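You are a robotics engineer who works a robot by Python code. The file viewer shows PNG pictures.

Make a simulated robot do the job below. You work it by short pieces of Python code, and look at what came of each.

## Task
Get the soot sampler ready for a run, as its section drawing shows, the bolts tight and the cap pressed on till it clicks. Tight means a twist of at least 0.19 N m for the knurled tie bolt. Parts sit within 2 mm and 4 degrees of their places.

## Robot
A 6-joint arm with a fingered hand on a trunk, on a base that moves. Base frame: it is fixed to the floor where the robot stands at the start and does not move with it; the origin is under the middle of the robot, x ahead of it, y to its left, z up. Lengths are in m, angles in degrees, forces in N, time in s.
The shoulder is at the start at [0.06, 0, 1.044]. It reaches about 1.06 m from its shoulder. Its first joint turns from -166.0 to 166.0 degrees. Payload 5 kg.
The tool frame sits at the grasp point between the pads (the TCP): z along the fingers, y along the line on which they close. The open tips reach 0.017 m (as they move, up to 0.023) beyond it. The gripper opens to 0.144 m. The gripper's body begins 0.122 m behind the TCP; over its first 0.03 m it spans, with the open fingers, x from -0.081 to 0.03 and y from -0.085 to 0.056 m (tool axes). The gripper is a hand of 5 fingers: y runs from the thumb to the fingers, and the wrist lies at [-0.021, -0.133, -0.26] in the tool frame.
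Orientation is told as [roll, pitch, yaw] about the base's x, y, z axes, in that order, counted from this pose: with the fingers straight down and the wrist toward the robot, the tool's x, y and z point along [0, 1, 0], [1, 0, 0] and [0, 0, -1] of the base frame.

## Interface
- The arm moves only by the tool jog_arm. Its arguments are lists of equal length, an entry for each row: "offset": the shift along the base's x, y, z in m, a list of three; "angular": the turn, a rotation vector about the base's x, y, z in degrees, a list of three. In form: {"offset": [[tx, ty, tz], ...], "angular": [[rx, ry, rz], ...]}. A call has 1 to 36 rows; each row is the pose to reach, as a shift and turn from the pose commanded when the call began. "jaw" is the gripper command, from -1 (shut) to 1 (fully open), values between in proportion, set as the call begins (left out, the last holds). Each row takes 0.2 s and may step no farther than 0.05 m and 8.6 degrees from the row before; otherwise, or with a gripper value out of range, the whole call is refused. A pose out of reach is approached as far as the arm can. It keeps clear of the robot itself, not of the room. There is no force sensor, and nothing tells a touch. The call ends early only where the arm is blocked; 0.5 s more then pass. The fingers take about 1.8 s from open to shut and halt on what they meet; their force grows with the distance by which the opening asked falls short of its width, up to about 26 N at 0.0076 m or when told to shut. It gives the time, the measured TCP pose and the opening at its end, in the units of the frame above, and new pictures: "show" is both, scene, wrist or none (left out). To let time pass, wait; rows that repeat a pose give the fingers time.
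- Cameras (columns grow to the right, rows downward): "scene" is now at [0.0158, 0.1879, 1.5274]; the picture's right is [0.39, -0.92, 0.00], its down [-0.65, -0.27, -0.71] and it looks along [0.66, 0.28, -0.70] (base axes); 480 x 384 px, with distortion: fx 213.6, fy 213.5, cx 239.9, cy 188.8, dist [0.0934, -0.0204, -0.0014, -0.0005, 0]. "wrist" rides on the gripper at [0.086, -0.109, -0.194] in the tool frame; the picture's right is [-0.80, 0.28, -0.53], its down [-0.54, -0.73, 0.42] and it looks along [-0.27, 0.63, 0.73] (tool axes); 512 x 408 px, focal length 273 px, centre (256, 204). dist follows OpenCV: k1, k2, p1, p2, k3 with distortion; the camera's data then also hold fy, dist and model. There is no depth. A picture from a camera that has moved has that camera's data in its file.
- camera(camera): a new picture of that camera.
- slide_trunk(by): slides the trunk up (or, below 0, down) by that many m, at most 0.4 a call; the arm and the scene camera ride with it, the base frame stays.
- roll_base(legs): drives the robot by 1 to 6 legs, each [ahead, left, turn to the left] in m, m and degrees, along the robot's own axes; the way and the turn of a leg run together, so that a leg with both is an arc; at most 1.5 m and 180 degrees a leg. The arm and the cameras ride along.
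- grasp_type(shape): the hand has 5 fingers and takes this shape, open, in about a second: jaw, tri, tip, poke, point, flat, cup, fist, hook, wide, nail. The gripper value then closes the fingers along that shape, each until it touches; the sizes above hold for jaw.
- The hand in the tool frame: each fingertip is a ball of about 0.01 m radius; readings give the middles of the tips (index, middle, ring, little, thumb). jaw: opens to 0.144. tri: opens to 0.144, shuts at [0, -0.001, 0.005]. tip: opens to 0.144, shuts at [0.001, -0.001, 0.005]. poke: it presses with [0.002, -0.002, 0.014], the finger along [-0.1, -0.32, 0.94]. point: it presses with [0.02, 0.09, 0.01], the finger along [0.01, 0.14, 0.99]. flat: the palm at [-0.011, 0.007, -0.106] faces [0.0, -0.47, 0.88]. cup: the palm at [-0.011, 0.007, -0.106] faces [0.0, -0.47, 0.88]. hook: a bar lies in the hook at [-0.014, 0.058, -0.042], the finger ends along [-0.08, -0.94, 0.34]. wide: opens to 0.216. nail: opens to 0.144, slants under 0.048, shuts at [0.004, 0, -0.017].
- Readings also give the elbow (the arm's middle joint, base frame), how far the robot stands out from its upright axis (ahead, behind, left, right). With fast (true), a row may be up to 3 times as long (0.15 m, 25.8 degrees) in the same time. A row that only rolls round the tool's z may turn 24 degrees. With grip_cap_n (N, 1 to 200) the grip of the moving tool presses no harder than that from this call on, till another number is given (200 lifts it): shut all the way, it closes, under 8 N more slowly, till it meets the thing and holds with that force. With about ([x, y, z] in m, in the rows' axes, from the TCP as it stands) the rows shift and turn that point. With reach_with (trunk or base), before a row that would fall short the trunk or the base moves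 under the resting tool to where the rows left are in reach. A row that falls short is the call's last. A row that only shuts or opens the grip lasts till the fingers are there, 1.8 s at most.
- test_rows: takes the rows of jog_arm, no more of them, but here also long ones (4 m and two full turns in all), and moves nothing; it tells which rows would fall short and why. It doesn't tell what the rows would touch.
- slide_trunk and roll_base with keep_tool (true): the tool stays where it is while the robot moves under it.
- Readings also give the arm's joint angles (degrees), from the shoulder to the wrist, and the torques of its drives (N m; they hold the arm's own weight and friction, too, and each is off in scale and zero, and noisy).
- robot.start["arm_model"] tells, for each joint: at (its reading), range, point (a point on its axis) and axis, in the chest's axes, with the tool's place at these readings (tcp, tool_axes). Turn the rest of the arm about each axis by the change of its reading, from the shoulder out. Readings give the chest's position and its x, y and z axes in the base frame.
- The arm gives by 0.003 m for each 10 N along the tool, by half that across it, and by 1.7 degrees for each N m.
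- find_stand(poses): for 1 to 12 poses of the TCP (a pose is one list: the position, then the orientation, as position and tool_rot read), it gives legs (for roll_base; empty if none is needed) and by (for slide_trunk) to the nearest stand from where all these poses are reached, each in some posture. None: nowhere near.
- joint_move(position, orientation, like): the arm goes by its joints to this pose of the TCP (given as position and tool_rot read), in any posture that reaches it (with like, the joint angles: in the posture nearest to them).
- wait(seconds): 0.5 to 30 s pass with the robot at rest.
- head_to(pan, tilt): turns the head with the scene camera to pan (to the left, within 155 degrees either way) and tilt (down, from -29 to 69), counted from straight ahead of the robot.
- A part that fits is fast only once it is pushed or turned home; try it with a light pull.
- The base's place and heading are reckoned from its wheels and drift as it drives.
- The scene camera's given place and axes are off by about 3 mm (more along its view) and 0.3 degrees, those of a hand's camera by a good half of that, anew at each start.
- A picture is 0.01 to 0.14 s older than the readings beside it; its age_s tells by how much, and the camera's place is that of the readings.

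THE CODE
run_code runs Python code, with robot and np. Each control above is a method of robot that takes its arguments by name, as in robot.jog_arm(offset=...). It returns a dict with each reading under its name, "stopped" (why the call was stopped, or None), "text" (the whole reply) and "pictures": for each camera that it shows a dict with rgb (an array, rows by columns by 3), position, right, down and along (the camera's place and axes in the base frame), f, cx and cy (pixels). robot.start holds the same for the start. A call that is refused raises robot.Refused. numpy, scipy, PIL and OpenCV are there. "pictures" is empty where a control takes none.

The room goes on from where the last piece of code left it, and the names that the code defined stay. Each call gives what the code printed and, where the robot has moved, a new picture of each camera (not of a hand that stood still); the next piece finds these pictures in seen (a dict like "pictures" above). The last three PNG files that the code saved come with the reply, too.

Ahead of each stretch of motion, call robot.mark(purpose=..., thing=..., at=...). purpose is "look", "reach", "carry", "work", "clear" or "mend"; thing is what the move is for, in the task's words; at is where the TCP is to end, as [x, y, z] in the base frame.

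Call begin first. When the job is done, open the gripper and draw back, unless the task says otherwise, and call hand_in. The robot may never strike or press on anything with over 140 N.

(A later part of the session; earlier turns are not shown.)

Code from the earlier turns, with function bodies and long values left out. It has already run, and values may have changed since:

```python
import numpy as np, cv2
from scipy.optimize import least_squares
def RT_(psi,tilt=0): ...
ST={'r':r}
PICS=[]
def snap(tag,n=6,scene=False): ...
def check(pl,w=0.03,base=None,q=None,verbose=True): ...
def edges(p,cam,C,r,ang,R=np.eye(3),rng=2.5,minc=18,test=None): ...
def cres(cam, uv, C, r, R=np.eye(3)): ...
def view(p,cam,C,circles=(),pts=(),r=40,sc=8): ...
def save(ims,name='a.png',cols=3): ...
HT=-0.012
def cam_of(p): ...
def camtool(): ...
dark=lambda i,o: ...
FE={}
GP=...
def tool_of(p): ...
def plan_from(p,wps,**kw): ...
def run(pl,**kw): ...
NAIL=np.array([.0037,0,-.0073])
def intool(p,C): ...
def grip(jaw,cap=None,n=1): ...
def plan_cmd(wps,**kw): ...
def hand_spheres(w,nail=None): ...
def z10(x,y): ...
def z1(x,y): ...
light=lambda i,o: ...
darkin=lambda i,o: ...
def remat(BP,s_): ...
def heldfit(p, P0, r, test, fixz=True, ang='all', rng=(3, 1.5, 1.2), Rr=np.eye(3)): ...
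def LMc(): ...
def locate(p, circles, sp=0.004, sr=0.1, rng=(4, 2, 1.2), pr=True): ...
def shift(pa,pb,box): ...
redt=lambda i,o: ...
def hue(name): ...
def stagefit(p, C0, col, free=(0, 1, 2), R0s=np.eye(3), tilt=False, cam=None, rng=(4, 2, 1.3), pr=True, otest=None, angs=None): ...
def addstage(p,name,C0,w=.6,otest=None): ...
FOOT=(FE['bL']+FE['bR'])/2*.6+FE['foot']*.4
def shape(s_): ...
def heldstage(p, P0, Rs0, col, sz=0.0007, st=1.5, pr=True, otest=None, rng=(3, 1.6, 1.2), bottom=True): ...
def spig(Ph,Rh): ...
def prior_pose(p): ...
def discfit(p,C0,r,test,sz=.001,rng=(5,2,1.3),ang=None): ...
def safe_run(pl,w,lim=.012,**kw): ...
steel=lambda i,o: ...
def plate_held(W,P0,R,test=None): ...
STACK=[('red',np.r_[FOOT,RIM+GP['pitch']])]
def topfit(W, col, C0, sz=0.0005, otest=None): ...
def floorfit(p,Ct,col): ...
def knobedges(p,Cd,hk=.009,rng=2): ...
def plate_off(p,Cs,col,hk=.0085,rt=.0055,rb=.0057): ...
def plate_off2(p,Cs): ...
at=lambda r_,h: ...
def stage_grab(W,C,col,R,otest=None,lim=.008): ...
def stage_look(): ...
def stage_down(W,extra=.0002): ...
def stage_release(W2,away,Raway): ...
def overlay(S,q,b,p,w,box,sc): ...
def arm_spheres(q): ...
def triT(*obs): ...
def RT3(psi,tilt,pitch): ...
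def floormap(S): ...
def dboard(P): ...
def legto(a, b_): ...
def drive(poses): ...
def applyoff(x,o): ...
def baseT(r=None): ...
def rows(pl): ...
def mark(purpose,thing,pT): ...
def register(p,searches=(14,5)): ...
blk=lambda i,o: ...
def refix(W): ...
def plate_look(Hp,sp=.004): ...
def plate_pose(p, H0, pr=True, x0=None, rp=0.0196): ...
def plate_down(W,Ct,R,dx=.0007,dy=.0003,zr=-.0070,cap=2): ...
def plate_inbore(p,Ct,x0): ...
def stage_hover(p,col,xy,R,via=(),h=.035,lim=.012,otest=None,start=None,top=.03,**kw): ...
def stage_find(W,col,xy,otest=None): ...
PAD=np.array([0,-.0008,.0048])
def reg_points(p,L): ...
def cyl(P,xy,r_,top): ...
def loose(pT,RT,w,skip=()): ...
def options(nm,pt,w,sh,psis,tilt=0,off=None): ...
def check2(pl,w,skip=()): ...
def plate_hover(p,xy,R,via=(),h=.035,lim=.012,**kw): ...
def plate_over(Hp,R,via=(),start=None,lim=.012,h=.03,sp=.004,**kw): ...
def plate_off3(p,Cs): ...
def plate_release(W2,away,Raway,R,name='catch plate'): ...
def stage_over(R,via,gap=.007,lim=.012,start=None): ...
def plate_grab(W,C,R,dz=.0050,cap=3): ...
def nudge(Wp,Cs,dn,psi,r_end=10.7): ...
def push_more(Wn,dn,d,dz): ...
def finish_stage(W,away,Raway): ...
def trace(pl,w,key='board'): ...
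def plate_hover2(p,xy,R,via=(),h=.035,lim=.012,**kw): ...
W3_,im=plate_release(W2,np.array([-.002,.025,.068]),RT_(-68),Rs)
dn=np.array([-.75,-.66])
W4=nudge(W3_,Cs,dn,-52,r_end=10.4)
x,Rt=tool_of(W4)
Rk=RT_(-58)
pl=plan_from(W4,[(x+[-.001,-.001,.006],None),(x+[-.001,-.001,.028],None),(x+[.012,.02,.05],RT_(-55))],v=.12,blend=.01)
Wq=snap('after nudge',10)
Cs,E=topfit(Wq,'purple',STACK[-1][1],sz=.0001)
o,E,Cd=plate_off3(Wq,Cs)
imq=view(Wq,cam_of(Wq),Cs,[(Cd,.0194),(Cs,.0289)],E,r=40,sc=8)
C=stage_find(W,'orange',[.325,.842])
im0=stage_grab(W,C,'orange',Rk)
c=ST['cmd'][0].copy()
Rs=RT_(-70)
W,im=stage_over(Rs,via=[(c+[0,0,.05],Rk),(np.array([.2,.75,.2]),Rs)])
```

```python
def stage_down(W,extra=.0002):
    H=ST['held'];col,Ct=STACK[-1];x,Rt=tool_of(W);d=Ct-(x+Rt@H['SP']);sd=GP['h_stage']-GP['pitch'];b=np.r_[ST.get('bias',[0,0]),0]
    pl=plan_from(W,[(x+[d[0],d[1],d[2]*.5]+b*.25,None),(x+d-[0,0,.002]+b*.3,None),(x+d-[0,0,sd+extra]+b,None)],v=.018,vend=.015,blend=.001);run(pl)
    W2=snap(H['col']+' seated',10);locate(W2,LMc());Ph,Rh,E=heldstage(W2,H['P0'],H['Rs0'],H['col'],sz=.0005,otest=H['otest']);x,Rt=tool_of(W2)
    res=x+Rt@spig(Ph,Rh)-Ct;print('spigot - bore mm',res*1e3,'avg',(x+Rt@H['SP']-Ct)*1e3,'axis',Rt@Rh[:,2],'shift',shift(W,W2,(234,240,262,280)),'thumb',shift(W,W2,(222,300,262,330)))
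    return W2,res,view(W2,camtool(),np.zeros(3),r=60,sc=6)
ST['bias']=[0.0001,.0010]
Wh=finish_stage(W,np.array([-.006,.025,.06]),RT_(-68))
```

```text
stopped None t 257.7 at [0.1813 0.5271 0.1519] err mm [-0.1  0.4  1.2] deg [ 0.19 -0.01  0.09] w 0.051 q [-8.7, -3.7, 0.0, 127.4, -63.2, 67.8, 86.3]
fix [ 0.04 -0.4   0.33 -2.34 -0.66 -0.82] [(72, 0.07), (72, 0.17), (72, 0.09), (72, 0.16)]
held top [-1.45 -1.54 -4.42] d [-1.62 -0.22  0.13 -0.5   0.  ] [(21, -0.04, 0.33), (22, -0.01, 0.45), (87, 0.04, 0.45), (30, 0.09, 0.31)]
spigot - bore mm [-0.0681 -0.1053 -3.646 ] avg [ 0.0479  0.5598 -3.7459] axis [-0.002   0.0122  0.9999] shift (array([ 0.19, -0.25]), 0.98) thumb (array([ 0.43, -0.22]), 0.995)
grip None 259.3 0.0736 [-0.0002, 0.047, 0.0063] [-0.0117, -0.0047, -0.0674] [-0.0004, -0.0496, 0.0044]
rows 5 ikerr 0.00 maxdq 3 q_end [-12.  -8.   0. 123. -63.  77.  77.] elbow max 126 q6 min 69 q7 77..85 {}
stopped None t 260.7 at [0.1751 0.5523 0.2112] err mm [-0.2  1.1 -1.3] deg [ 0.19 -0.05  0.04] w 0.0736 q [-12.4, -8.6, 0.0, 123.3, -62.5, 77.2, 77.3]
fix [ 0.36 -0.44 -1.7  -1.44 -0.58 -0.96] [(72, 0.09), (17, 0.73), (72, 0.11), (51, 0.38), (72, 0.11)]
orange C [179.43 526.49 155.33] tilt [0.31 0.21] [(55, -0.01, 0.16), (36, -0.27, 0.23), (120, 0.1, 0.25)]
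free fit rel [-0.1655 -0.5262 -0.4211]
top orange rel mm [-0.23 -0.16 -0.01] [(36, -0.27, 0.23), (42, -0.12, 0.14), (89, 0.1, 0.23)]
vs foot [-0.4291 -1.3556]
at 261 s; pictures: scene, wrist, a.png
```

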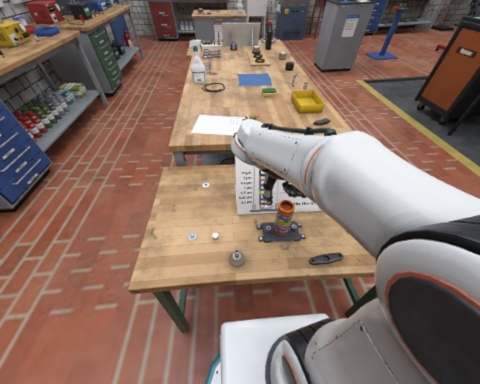

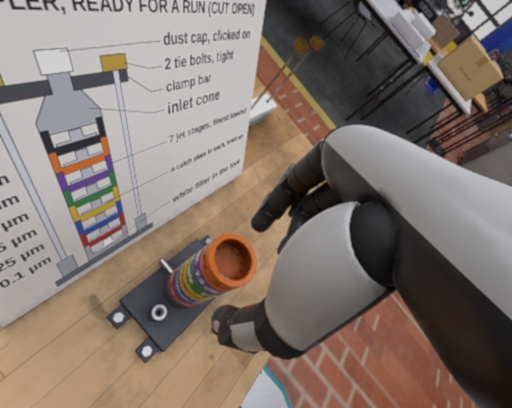

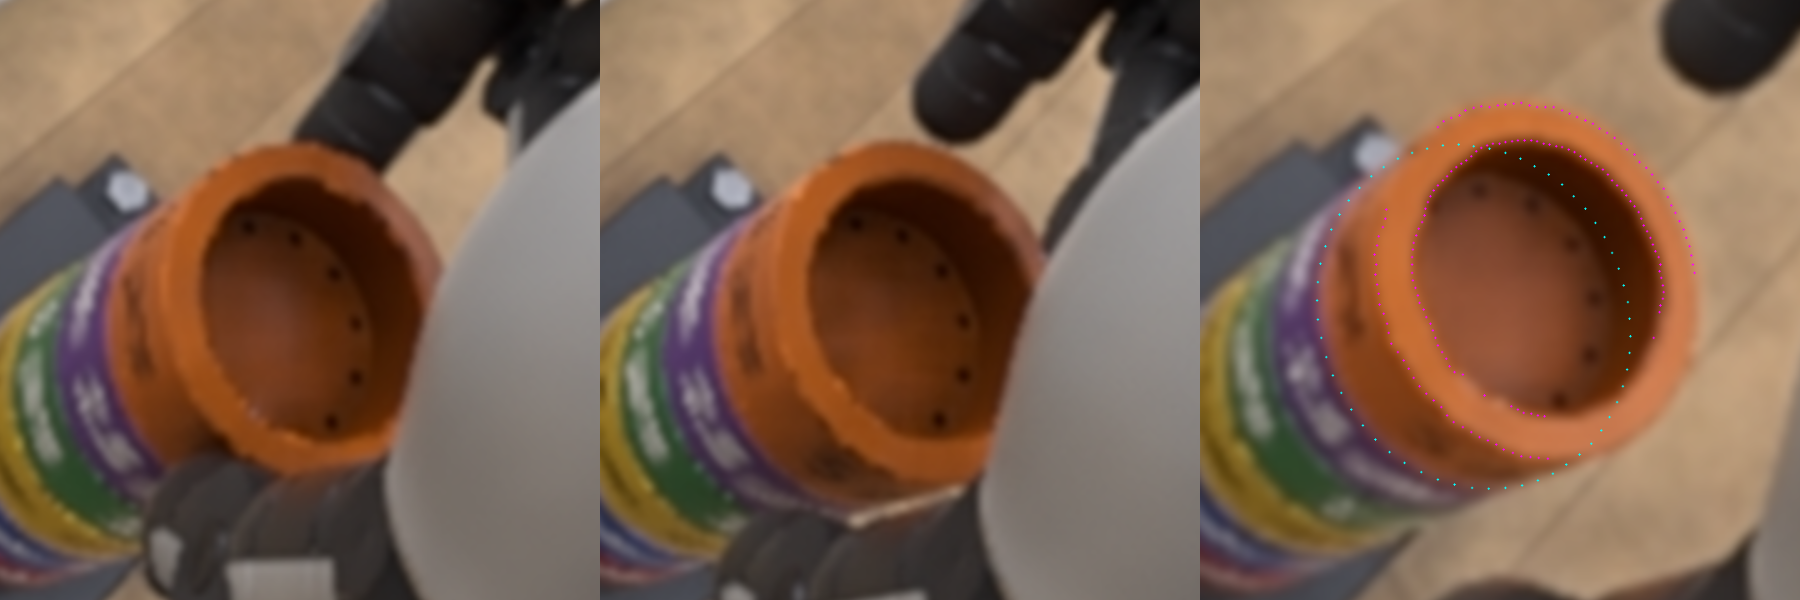

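```python
CA,e=discfit([p for p in PICS if p['tag']=='orange hover'][-1],np.r_[FE['pA'],HT+GP['h_pl']],GP['r_pl'],steel,sz=.0002)
Rp=RT_(-48);xy=(CA[:2]+FE['pA'])/2
g=np.r_[xy,HT+.0078]-Rp@NAIL
mark('reach','catch plate',g)
via=[(np.array([.2,.76,.2]),RT_(-58)),(np.array([.45,.84,.095]),Rp)]
s0=ST['shape'];ST['shape']='nail'
pl=plan_from(Wh,via+[(g+[0,0,.035],Rp)],v=.2,blend=.04);check2(pl,.03);e,wo,q=check(pl,.03)
ST['shape']=s0
assert e<.05 and min(wo.values())>.015
shape('nail')
W,C,im0=plate_hover2(Wh,xy,Rp,via=via)
print((C[:2]-xy)*1e3);save([im0])
```

```text
disc [479.48 844.25  -6.91] dz -0.00 72 med 0.03 mad 0.24
loose {}
rows 17 ikerr 0.00 maxdq 9 q_end [-28.  59.   0.  52. -62.  77.  71.] elbow max 123 q6 min 77 q7 70..84 {'board': 0.034}
shape nail None 261.6 [[0.0003, 0.0806, 0.003], [-0.0117, -0.0047, -0.0674], [-0.0354, -0.0101, -0.0782], [-0.052, -0.0122, -0.0881], [-0.0004, -0.0816, 0.0036]]
loose {}
rows 17 ikerr 0.00 maxdq 9 q_end [-28.  59.   0.  52. -62.  77.  71.] elbow max 123 q6 min 77 q7 70..84 {'board': 0.034}
stopped None t 266.4 at [0.4763 0.8427 0.0283] err mm [-0.4  1.4  2.2] deg [-0.38  0.09 -0.24] w 0.0227 q [-27.9, 58.8, 0.0, 52.5, -62.3, 77.6, 71.5]
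disc [480.18 844.16  -6.9 ] dz 0.01 53 med 0.01 mad 0.18
[0.7213 0.3744]
at 266 s; pictures: scene, wrist, a.png
```

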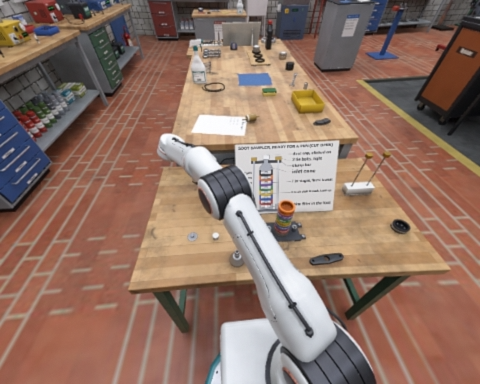

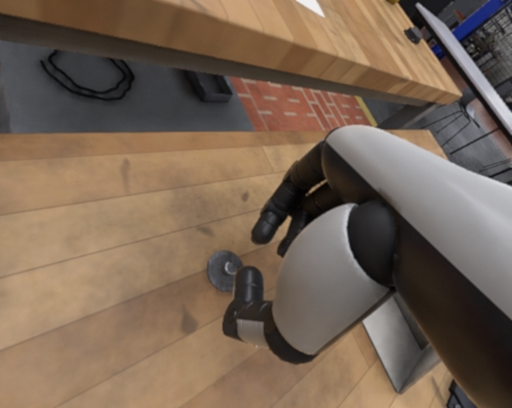

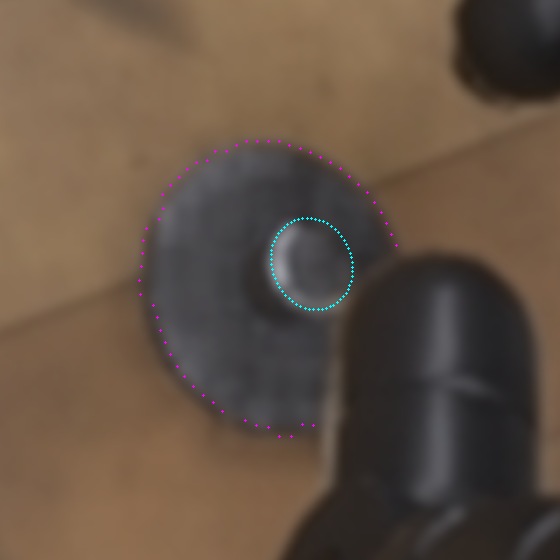

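```python
KN=np.array([.0042,-.0012,-.0073])
Wa,Pa=plate_grab(W,C,Rp,cap=4)
Hp=np.array([Pa[0]+.0001,-.0022,Pa[2]]);c=ST['cmd'][0].copy();Rs=RT_(-72)
W,Ct,im=plate_over(Hp,Rs,via=[(c+[0,0,.035],Rp),(np.array([.44,.84,.10]),Rp),(np.array([.21,.76,.2]),Rs)])
x0=plate_pose(W,Hp)[3];save([im])
```

```text
loose {}
rows 4 ikerr 0.00 maxdq 1 q_end [-28.  61.   0.  53. -62.  74.  75.] elbow max 53 q6 min 74 q7 72..75 {}
stopped None t 267.7 at [ 0.4761  0.8393 -0.007 ] err mm [-1.7 -1.1  2.2] deg [-0.01  0.04  0.2 ] w 0.0227 q [-27.6, 60.8, 0.0, 53.9, -61.6, 73.4, 74.7]
disc [478.65 844.48  -4.46] dz 0.23 36 med 0.10 mad 0.17
disc in tool [ 5.3261 -2.1236 -2.5296] planned [ 4.2 -1.2 -2.3]
grip None 269.2 0.0034 [0.005, 0.0102, -0.0161] [-0.0122, -0.006, -0.0731] [0.003, -0.0161, -0.0186]
loose {'stack': 0.025}
rows 19 ikerr 0.00 maxdq 7 q_end [ -8.  -6.   0. 125. -63.  73.  82.] elbow max 125 q6 min 73 q7 71..88 {'board': 0.037}
stopped None t 274.1 at [0.1733 0.5243 0.184 ] err mm [-1.6  1.3  0.7] deg [ 0.15 -0.1  -0.05] w 0.001 q [-8.5, -6.6, 0.0, 125.4, -62.5, 73.4, 81.7]
fix [ 0.75 -0.23 -0.78 -1.92 -0.47  0.16] [(72, 0.06), (72, 0.16), (72, 0.09), (72, 0.13), (16, 1.07)]
top orange rel mm [-0.45  0.23 -0.14] [(25, -0.57, 0.58), (15, -0.24, 0.2), (59, 0.16, 0.32)]
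plate over centre [ 5.2  -3.38 -2.55] d [ 0.4 -0.3  0.1  9.2 -6.6] [(28, 0.32), (24, 0.25)]
plate over centre [ 5.2  -3.38 -2.55] d [ 0.4 -0.3  0.1  9.2 -6.6] [(28, 0.32), (24, 0.25)]
at 274 s; pictures: scene, wrist, a.png
```

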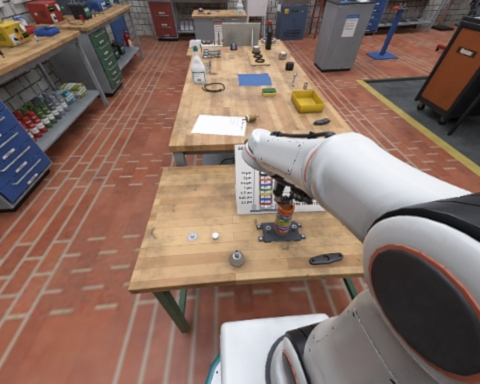

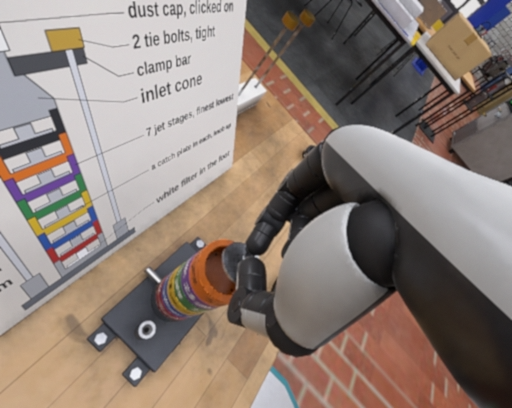

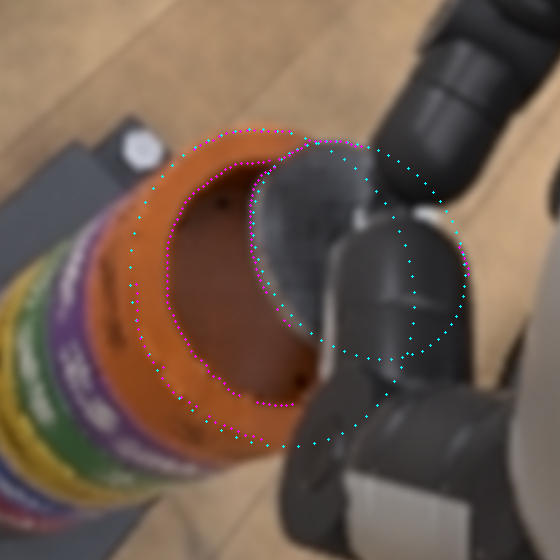

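```python
def plate_down(W,Ct,R,dx=.0007,dy=.0003,zr=-.0070,cap=2,xl=2.5):
    C_,Rr,E,x_=plate_pose(W,Hp)
    Rn=R@cv2.Rodrigues(np.radians([np.clip(x_[3],-1,xl),x_[4],0]))[0].T
    piv=C_+Rr[:,2]*.0053;up=Rn.T@[0,0,1.]
    aimp=C_+up*(.0053+(-zr-.0073))            # this point goes to the rim's centre
    tg=Ct+R@[dx,dy,0]-Rn@aimp
    pl=plan_from(W,[(tg+[0,0,.015],Rn),(tg,Rn)],v=.04,w=20,blend=.005);safe_run(pl,.012,grip_cap_n=cap)
    W2=snap('plate down',10);locate(W2,LMc());x,Rt=tool_of(W2);err=x+Rt@aimp-Ct;print('plate rel bore (tool axes) mm',(R.T@err*1e3).round(2),ST['r']['grip_width'])
    return W2,R.T@err-[dx,dy,0],view(W2,cam_of(W2),Ct,[(x+Rt@C_,.0196,Rt@Rr),(Ct,.0221)],r=40,sc=8)
refix(W)
W2,err,im=plate_down(W,Ct,Rs,dx=.0006,dy=-.0011,zr=-.0066,cap=2)
Cw,im2=plate_inbore(W2,Ct,x0);save([im,im2])
```

```text
plate over centre [ 5.2  -3.38 -2.55] d [ 0.4 -0.3  0.1  9.2 -6.6] [(28, 0.32), (24, 0.25)]
rows 5 ikerr 0.00 maxdq 5 q_end [-10.  -8.   0. 134. -67.  63.  98.] elbow max 134 q6 min 63 q7 86..98 {}
stopped None t 275.6 at [0.177  0.5223 0.1484] err mm [ 1.5 -1.2  0.4] deg [0.42 0.02 0.08] w 0.0013 q [-9.1, -7.5, 0.0, 133.3, -66.4, 62.6, 97.7]
fix [-0.77 -0.67 -1.58 -0.25  0.11 -1.36] [(72, 0.06), (72, 0.19), (14, 0.22), (72, 0.21)]
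plate rel bore (tool axes) mm [0.48 0.88 1.16] 0.0013
d [ 0.1  0.6 -0.   9.8 -7.6] 29 centre rel bore (level tool axes) mm [0.13 1.7  5.63] normal [ 0.016  0.133 -0.991]
at 276 s; pictures: scene, wrist, a.png
```

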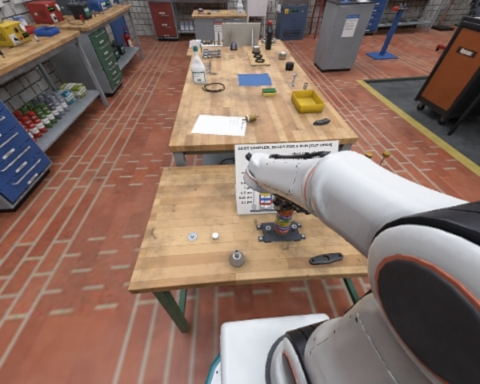

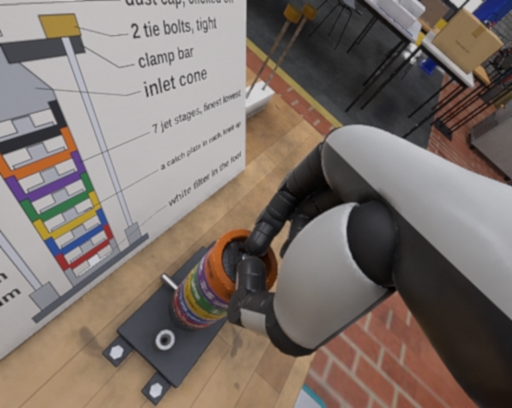

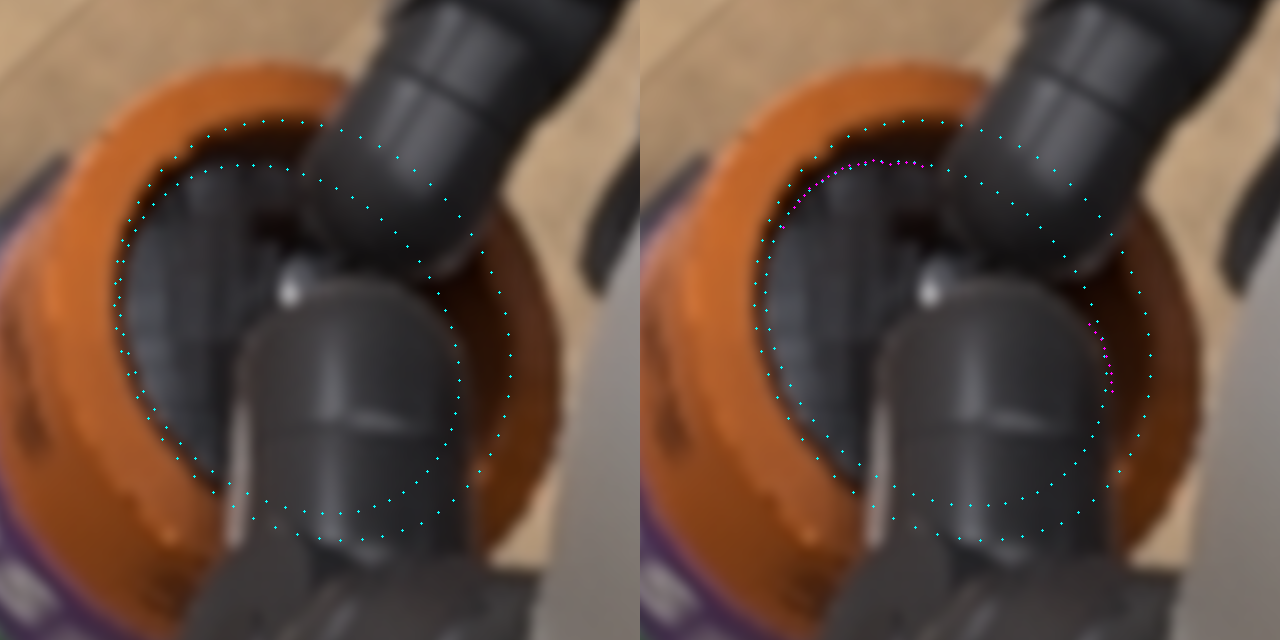

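```python
Cs,E=topfit(W2,'orange',Ct,sz=.0003)
x,Rt=tool_of(W2);d=Rs@np.array([.0003,-.0021,0])+[0,0,.0005]
run(((x,Rt),[(x+d*.6,Rt),(x+d,Rt)]))
W2b=snap('plate down',10);locate(W2b,LMc());Cs,E=topfit(W2b,'orange',Ct,sz=.0003);Cw,im2=plate_inbore(W2b,Ct,x0);print(Rs.T@(Cw-Cs)*1e3,shift(W2,W2b,(222,300,262,330)));save([im2])
```

```text
top orange rel mm [ 0.27  0.15 -0.19] [(21, -0.22, 0.4), (34, -0.35, 0.32), (42, 0.18, 0.46)]
stopped None t 276.6 at [0.1761 0.5226 0.1495] err mm [ 0.4 -1.1  2.1] deg [ 0.01  0.18 -0.01] w 0.0014 q [-9.4, -7.5, 0.0, 133.2, -66.3, 62.9, 97.7]
fix [ 0.06  1.28 -2.44 -0.22  0.02 -1.26] [(72, 0.05), (72, 0.18), (14, 0.26), (72, 0.18)]
top orange rel mm [ 0.49  0.31 -0.19] [(19, -0.25, 0.35), (30, -0.3, 0.23), (36, 0.07, 0.32)]
d [ 0.5  0.2  0.  10.7 -8.5] 26 centre rel bore (level tool axes) mm [ 1.01 -1.    5.43] normal [ 0.034  0.149 -0.988]
[ 0.4523 -0.8595  5.2448] (array([ 0.13, -0.14]), 0.981)
at 277 s; pictures: scene, wrist, a.png
```

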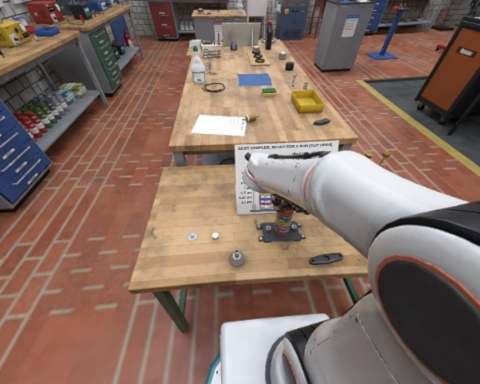

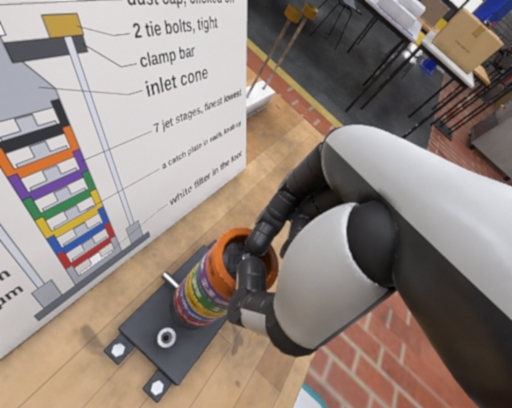

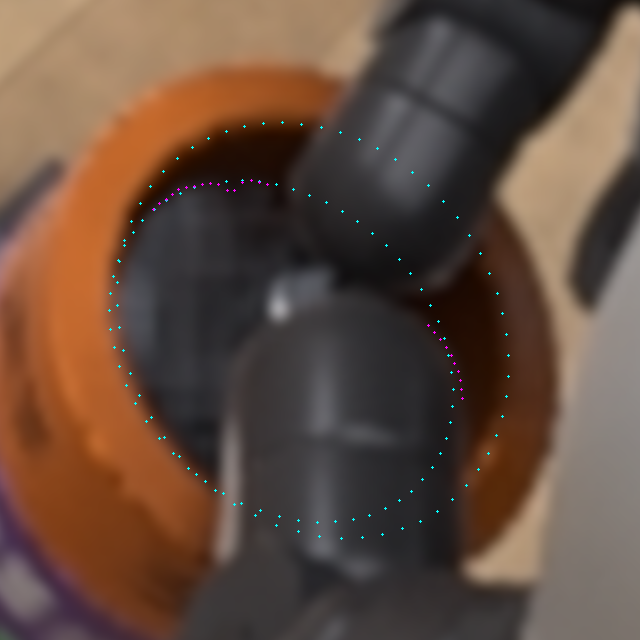

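```python
W3_,im=plate_release(W2b,np.array([.008,.012,.07]),RT_(-75),Rs);save([im])
```

```text
grip None 277.9 0.0143 [0.0042, 0.0171, -0.0149] [-0.013, -0.0048, -0.0709] [0.0031, -0.0204, -0.0179]
rows 5 ikerr 0.00 maxdq 6 q_end [-10.  -6.   0. 120. -63.  82.  79.] elbow max 133 q6 min 64 q7 79..96 {}
stopped None t 279.5 at [0.1839 0.537  0.2189] err mm [-0.1  1.1  1.9] deg [-0.17 -0.08  0.45] w 0.0137 q [-10.6, -5.7, 0.0, 119.4, -63.7, 81.8, 78.7]
fix [ 0.06 -0.13 -1.15 -1.86 -0.72 -1.32] [(72, 0.15), (72, 0.12), (72, 0.1), (72, 0.13)]
top orange rel mm [-0.39 -0.02 -0.  ] [(27, -0.06, 0.38), (18, -0.06, 0.13), (27, 0.1, 0.27)]
plate off mm [ 0.27 -0.04] |0.27| r 19.50 [(44, -0.02, 0.34), (36, 0.03, 0.04)]
tool axes [0.24 0.13 0.  ] vs foot [-0.55 -1.42]
at 280 s; pictures: scene, wrist, a.png
```

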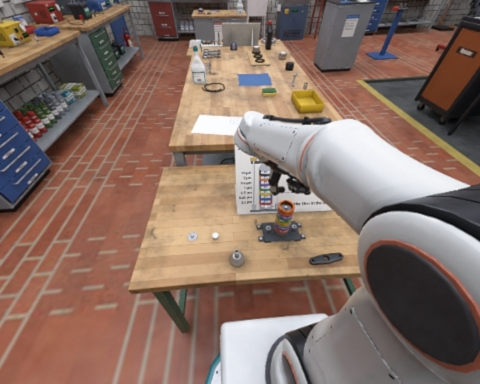

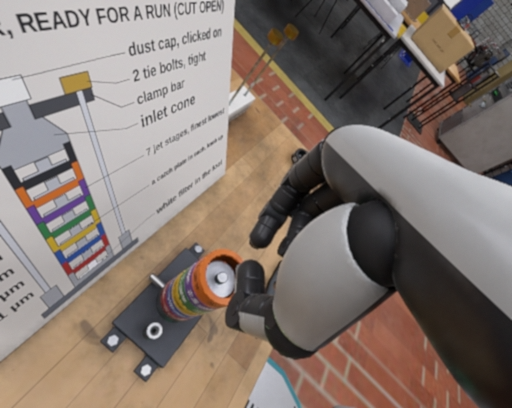

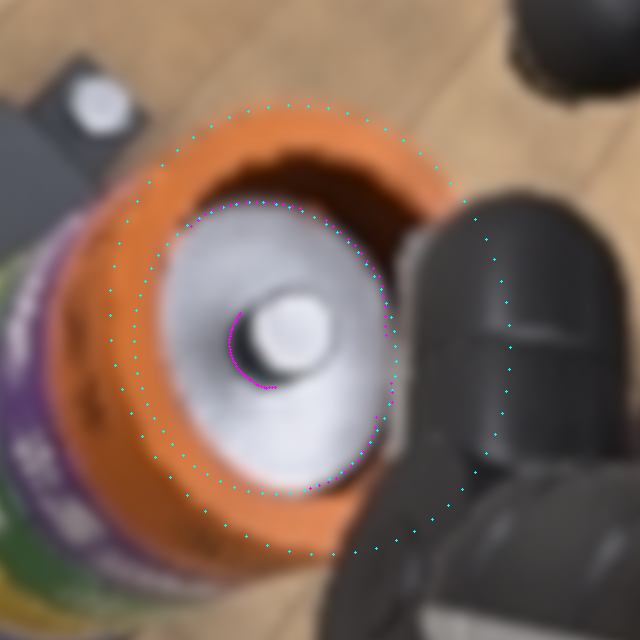

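```python
options('black',np.r_[FE['black'],HT+.017],.073,'tip',[-60,-70,-80,-90,-100,-110])
Rk=RT_(-90);g=np.r_[FE['black'],HT+.017]-Rk@PAD
via=[(np.array([.17,.38,.215]),RT_(-82))]
s0=ST['shape'];ST['shape']='tip'
pl=plan_from(W3_,via+[(g+[0,0,.075],Rk),(g+[0,0,.035],Rk)],v=.22,blend=.05);d=check2(pl,.076,('black',));e,wo,q=check(pl,.076)
ST['shape']=s0
assert e<.05 and min(wo.values())>.015 and d>.015
mark('reach','black jet stage',g);shape('tip')
W=stage_hover(W3_,'black',FE['black'],Rk,via=via,top=.04)
C=stage_find(W,'black',FE['black'],blk)
```

```text
black -60: e102/12/35 holder 154 | -70: e102/20/61 bolt1 136 | -80: e100/28/73 bolt1 112 | -90: e97/37/80 bolt1 90 | -100: e94/47/84 bolt1 72 | -110: e89/56/87 bolt1 62
loose {}
rows 16 ikerr 0.00 maxdq 6 q_end [ 45.  32.   0.  97. -60.  40.  74.] elbow max 121 q6 min 40 q7 68..78 {}
shape tip None 280.4 [[0.0, 0.0802, 0.0041], [-0.0122, -0.0052, -0.0666], [-0.0347, -0.0101, -0.0796], [-0.0522, -0.0107, -0.0884], [0.0011, -0.0791, 0.0043]]
rows 16 ikerr 0.00 maxdq 6 q_end [ 45.  32.   0.  97. -60.  40.  74.] elbow max 121 q6 min 40 q7 68..78 {}
stopped None t 284.8 at [0.1694 0.0562 0.0483] err mm [ 0.2 -0.2  1. ] deg [ 0.03 -0.13 -0.16] w 0.0752 q [44.7, 31.4, 0.0, 96.9, -60.1, 40.3, 73.6]
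black C [170.37  56.57  16.89] tilt [0. 0.] [(71, -0.15, 0.24), (7, -0.54, 0.18), (100, 0.29, 0.47)]
black C [168.99  54.78  13.94] tilt [0. 0.] [(71, -0.06, 0.1), (21, -0.69, 0.61), (100, 0.49, 0.58)]
at 285 s; pictures: scene, wrist, a.png
```

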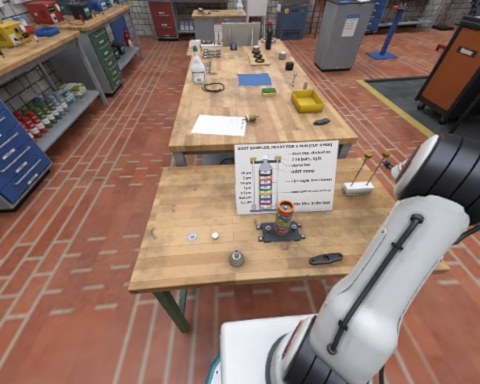

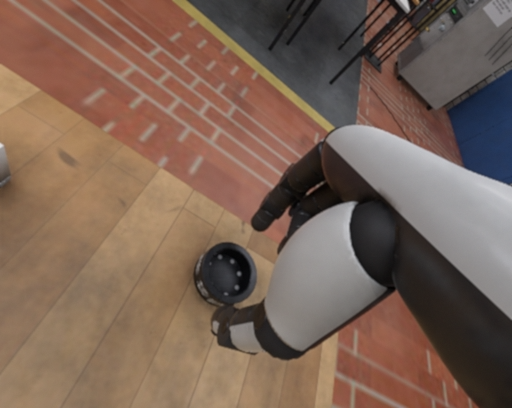

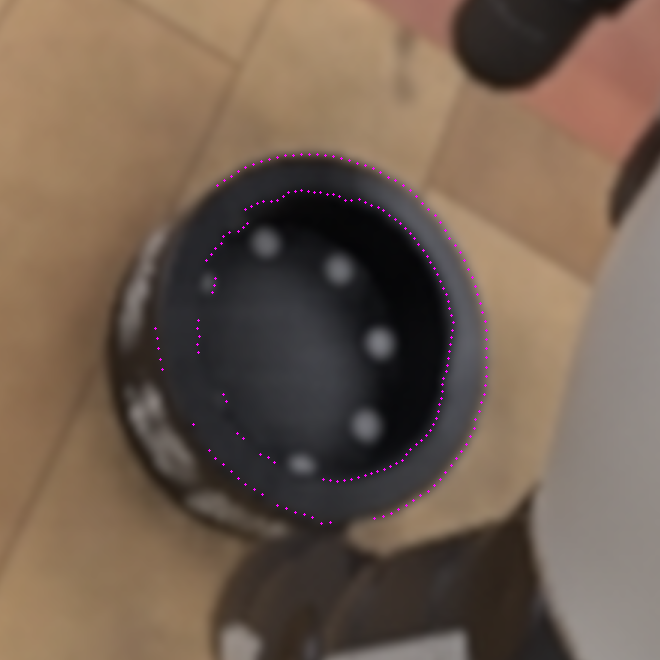

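```python
def silfit(p,cam,C0,Rr=np.eye(3),test=blk,freez=.0003,okf=None,pr=True):
    x=np.zeros(4)
    for k in range(3):
        C=C0+Rr@x[:3]*1e-3;d=Rr.T@(cam[0]-C);a0=np.arctan2(d[1],d[0]);A=lambda a,b:a0+np.radians(np.arange(a,b,3.));rg=(3,1.6,1.2)[k]
        et=edges(p,cam,C,GP['ro'],A(85,276),Rr,rng=rg,minc=14,test=test);eb=edges(p,cam,C-Rr[:,2]*GP['pitch'],GP['ro'],A(-80,81),Rr,rng=rg,minc=14,test=test)
        if okf: et,eb=okf(et),okf(eb)
        def f(x,raw=False):
            C=C0+Rr@x[:3]*1e-3;L=[cres(cam,et,C,GP['ro'],Rr)-x[3],cres(cam,eb,C-Rr[:,2]*GP['pitch'],GP['ro'],Rr)-x[3]]
            return L if raw else np.r_[np.concatenate(L),x[2]/(freez*1e3)*.7,(x[3]+.2)*2]
        x=least_squares(f,x,loss='cauchy',f_scale=.3).x
    if pr: print('sil',x.round(2),[(len(l),round(float(np.median(l)),2),round(float(l.std()),2)) for l in f(x,True)])
    return C0+Rr@x[:3]*1e-3,[et,eb]
C,E=silfit(W,cam_of(W),np.r_[C[:2],HT+GP['h_stage']]);print(C);imh=view(W,cam_of(W),C,[],E,r=60,sc=6)
g=C-[0,0,.0093]-Rk@PAD
pl=plan_from(W,[(g+[0,0,.015],Rk),(g,Rk)],v=.07);safe_run(pl,.074,.008)
Rs0=Rk.T;P0=Rk.T@(C-g);Wa=snap('black at',8);okf=lambda e:e[(e[:,1]<291)&~((e[:,0]>268)&(e[:,1]>250))]
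Pa,E=silfit(Wa,camtool(),P0,Rs0,freez=.001,okf=okf);print(Pa*1e3,P0*1e3);save([imh,view(Wa,camtool(),np.zeros(3),[],E,r=60,sc=6)])
```

```text
numpy/_core/fromnumeric.py:3860: RuntimeWarning: Mean of empty slice.
  return _methods._mean(a, axis=axis, dtype=dtype,
numpy/_core/_methods.py:144: RuntimeWarning: invalid value encountered in scalar divide
  ret = ret.dtype.type(ret / rcount)
numpy/_core/_methods.py:222: RuntimeWarning: Degrees of freedom <= 0 for slice
  ret = _var(a, axis=axis, dtype=dtype, out=out, ddof=ddof,
numpy/_core/_methods.py:180: RuntimeWarning: invalid value encountered in divide
  arrmean = um.true_divide(arrmean, div, out=arrmean,
numpy/_core/_methods.py:214: RuntimeWarning: invalid value encountered in scalar divide
  ret = ret.dtype.type(ret / rcount)
sil [-0.08 -0.12 -0.01 -0.52] [(64, 0.0, 0.1), (0, nan, nan)]
[0.1699 0.056  0.0169]
rows 4 ikerr 0.00 maxdq 2 q_end [ 45.  35.   0.  97. -64.  38.  80.] elbow max 97 q6 min 38 q7 75..80 {}
stopped None t 285.9 at [0.1688 0.0541 0.0116] err mm [-1.1 -1.1 -0.7] deg [0.28 0.12 0.17] w 0.0752 q [44.9, 35.0, 0.0, 96.9, -63.4, 37.6, 78.9]
sil [ 0.16  1.04 -0.02 -0.22] [(29, -0.03, 0.18), (0, nan, nan)]
[ 0.159  -1.8439 -4.4773] [ 0.  -0.8 -4.5]
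at 286 s; pictures: scene, wrist, a.png
```

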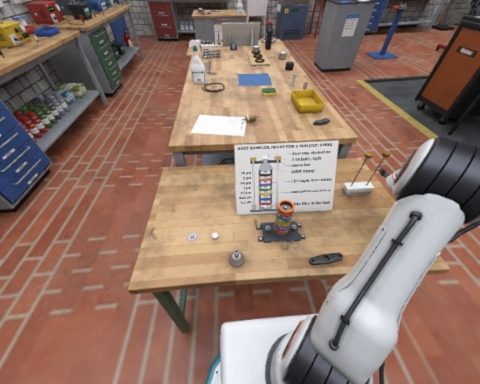

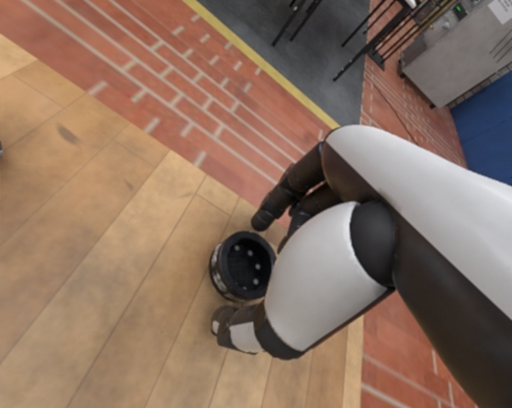

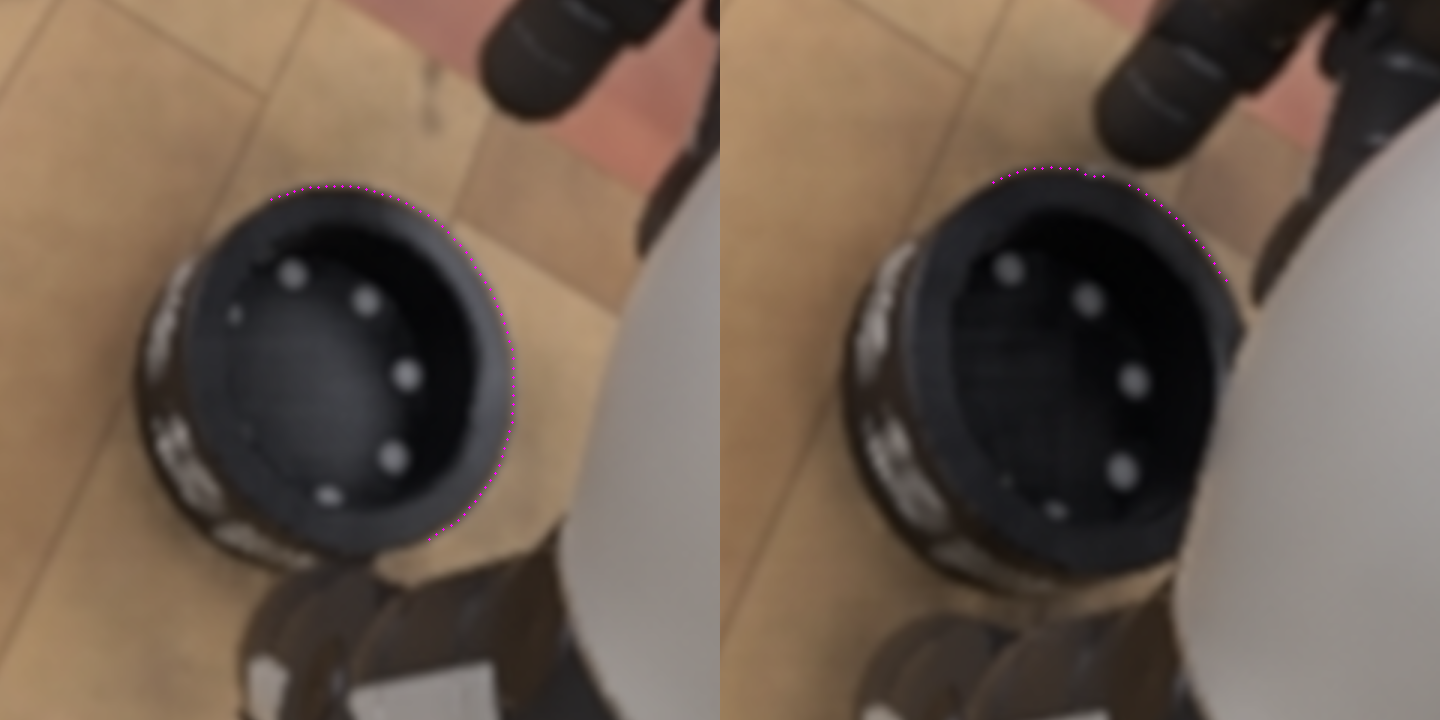

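```python
dk=lambda i,o:i.mean()<70 and o.mean()>i.mean()+22
Pa,E=silfit(Wa,camtool(),P0,Rs0,test=dk,freez=.001,okf=okf);print(Pa*1e3,P0*1e3)
assert np.abs(Pa-P0).max()<.002
grip(-1,8);assert ST['r']['grip_width']>.045
Wb=snap('black gripped',8);Pb_,E=silfit(Wb,camtool(),Pa,Rs0,test=dk,freez=.0004,okf=okf);print(Pb_*1e3)
P0=P0+Rs0[:,2]*((Pa-P0)@Rs0[:,2])*.5
Pb,Rb,E2=heldstage(Wb,P0,Rs0,'black',sz=.0003,otest=dk)
save([view(Wb,camtool(),np.zeros(3),[],E,r=60,sc=6),view(Wb,camtool(),np.zeros(3),[],E2,r=60,sc=6)])
```

```text
sil [ 0.17  0.52 -0.09 -0.61] [(31, -0.01, 0.18), (25, 0.03, 0.15)]
[ 0.1688 -1.3169 -4.4134] [ 0.  -0.8 -4.5]
grip None 287.6 0.0523 [-0.0003, 0.0347, 0.006] [-0.0125, -0.0048, -0.0751] [-0.0002, -0.0373, 0.0035]
sil [-0.09 -0.02 -0.02 -0.48] [(19, -0.03, 0.08), (24, -0.0, 0.15)]
[ 0.0826 -1.296  -4.3962]
held top [-0.16 -1.63 -4.36] d [-0.32  0.88 -0.1   0.32  1.  ] [(16, 0.45, 0.38), (21, -0.04, 0.19), (76, 0.3, 0.56), (24, -0.4, 0.37)]
at 288 s; pictures: scene, wrist, a.png
```

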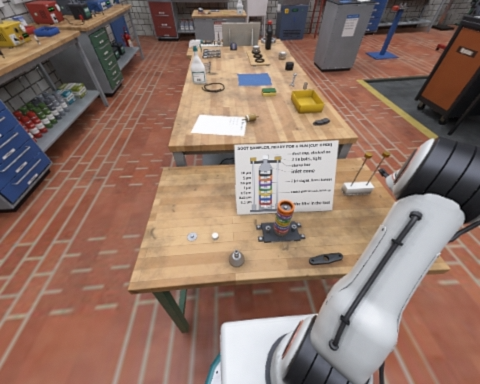

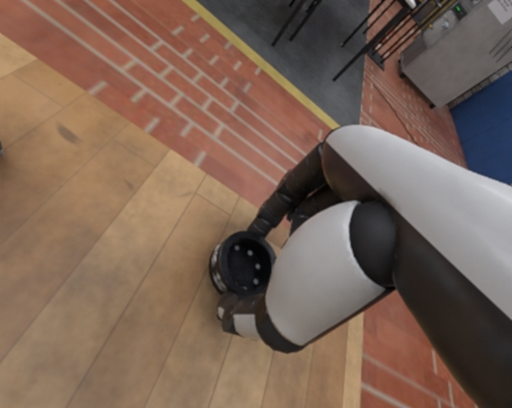

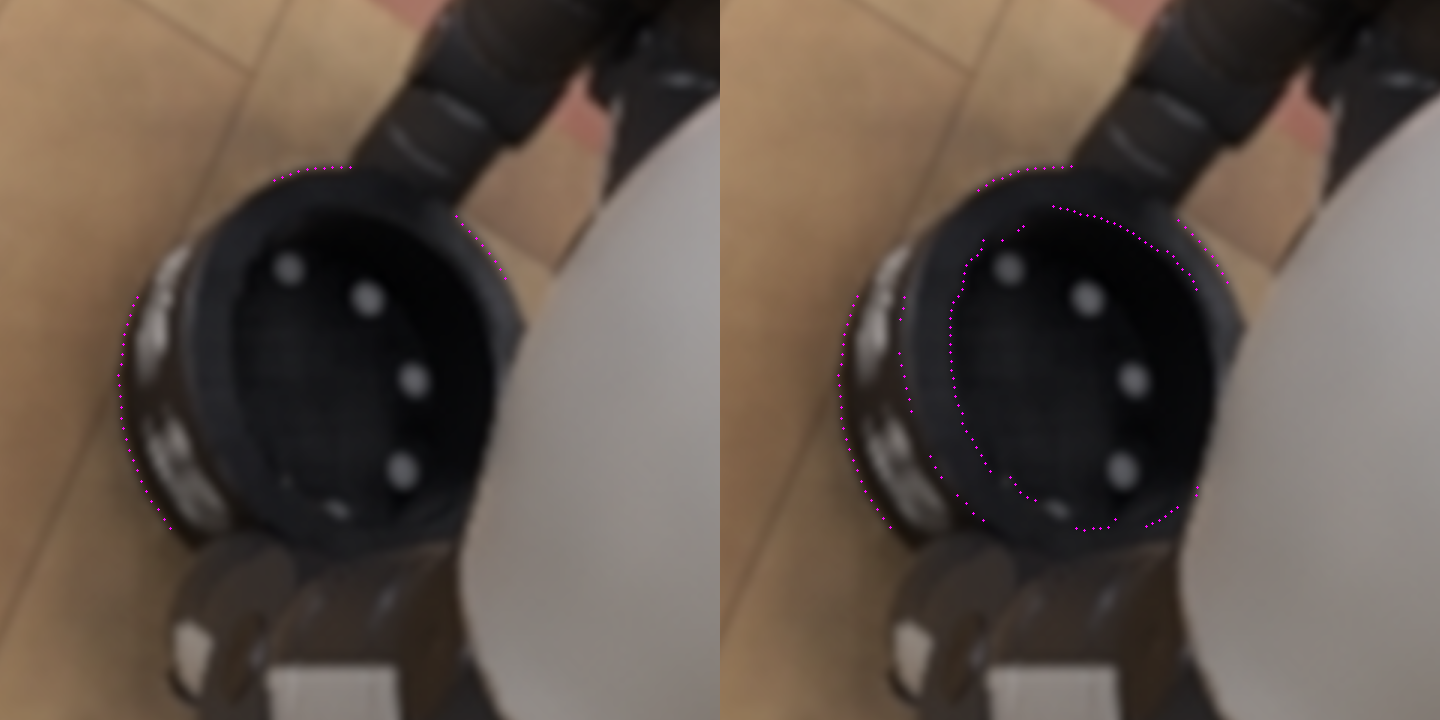

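```python
ST['held']=dict(col='black',P0=Pb_.copy(),Rs0=Rs0,L=[(Pb_,Rs0)],otest=dk,W=Wb)
STACK[-1]=('orange',np.r_[FOOT+np.array([-.0005,-.0012]),STACK[-1][1][2]])
c=ST['cmd'][0].copy();Rs=RT_(-74)
W,im=stage_over(Rs,via=[(c+[0,0,.06],Rk),(np.array([.175,.39,.222]),RT_(-80))])
Pc,E=silfit(W,camtool(),Pb_,Rs0,test=dk,freez=.0004,okf=okf);print(Pc*1e3,'dots',shift(Wb,W,(236,244,264,280)))
save([im,view(W,camtool(),np.zeros(3),[],E,r=60,sc=6)])
```

```text
held vs stack 0.007
rows 17 ikerr 0.00 maxdq 6 q_end [ -9.  -5.   0. 124. -63.  76.  83.] elbow max 124 q6 min 38 q7 70..83 {}
stopped None t 291.5 at [0.1787 0.5251 0.187 ] err mm [-0.8 -0.7  2.3] deg [0.12 0.06 0.15] w 0.0519 q [-9.0, -5.1, 0.0, 123.5, -62.8, 75.6, 82.3]
fix [ 0.25  1.38 -1.34 -1.76 -1.05 -0.45] [(72, 0.1), (72, 0.15), (72, 0.11), (72, 0.14)]
held top [ 0.11 -1.67 -4.42] d [-0.07  0.33  0.03 -0.28  0.57] [(8, -1.01, 0.47), (13, -0.06, 0.16), (76, 0.4, 0.34), (1, -0.79, 0.0)]
spigot - bore mm [-0.7545  0.5666  8.1392] avg [-0.6064  0.4844  8.1241] axis [0.0082 0.0072 0.9999] shift (array([-0.27, -0.31]), 0.827)
sil [ 0.24  0.33 -0.01 -0.27] [(12, -0.01, 0.08), (1, -0.79, 0.0)]
[ 0.3232 -1.6291 -4.383 ] dots (array([-0.58, -0.07]), 0.899)
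at 292 s; pictures: scene, wrist, a.png
```

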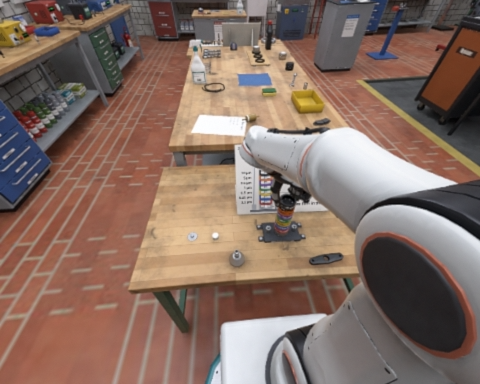

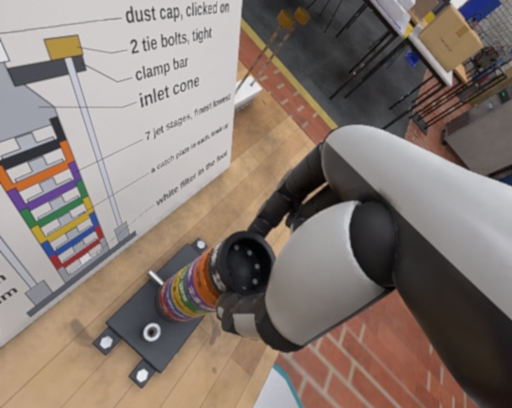

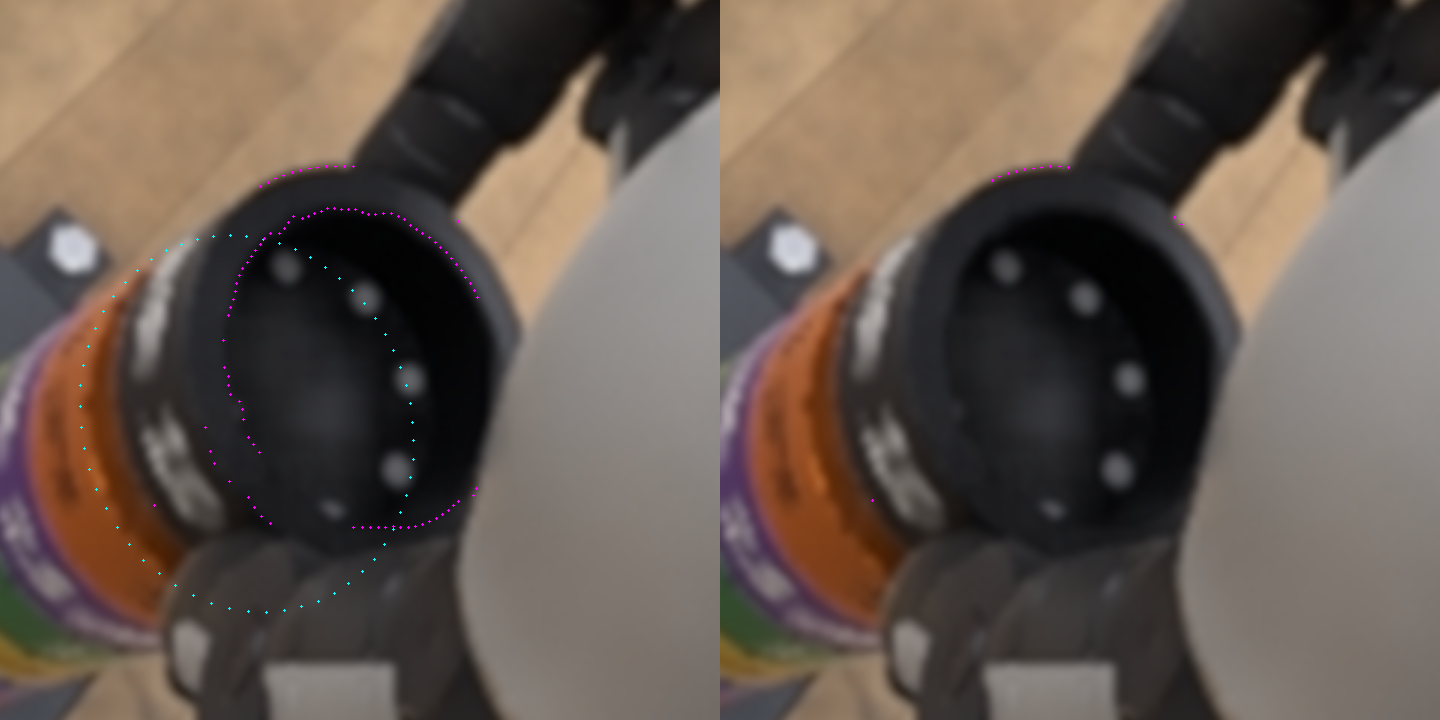

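```python
H=ST['held'];H['SP']=spig(Pb_+[.00045,-.0001,0],Rs0);ST['bias']=[.0003,.0012]
W2,res,im=stage_down(W,extra=.0009)
print('dots',shift(W,W2,(236,244,264,280)));save([im])
```

```text
stopped None t 292.6 at [0.1789 0.5267 0.1769] err mm [-0.5 -0.   4.9] deg [-0.02 -0.12  0.01] w 0.0515 q [-9.1, -4.4, 0.0, 124.4, -62.9, 74.0, 84.3]
fix [ 0.5   0.39 -1.35 -1.7  -0.61 -0.45] [(72, 0.06), (72, 0.16), (72, 0.11), (72, 0.14)]
held top [-0.58 -0.96 -4.47] d [-0.49 -0.35  0.08 -0.07 -1.08] [(8, -0.12, 0.51), (11, -0.17, 0.26), (60, 0.08, 0.54), (23, 0.11, 0.27)]
spigot - bore mm [-0.0807  0.606  -1.9017] avg [ 0.38    1.2283 -1.982 ] axis [-0.0212 -0.0023  0.9998] shift (array([ 0.62, -0.46]), 0.969) thumb (array([0.26, 0.16]), 0.997)
dots (array([ 0.53, -0.45]), 0.973)
at 293 s; pictures: scene, wrist, a.png
```

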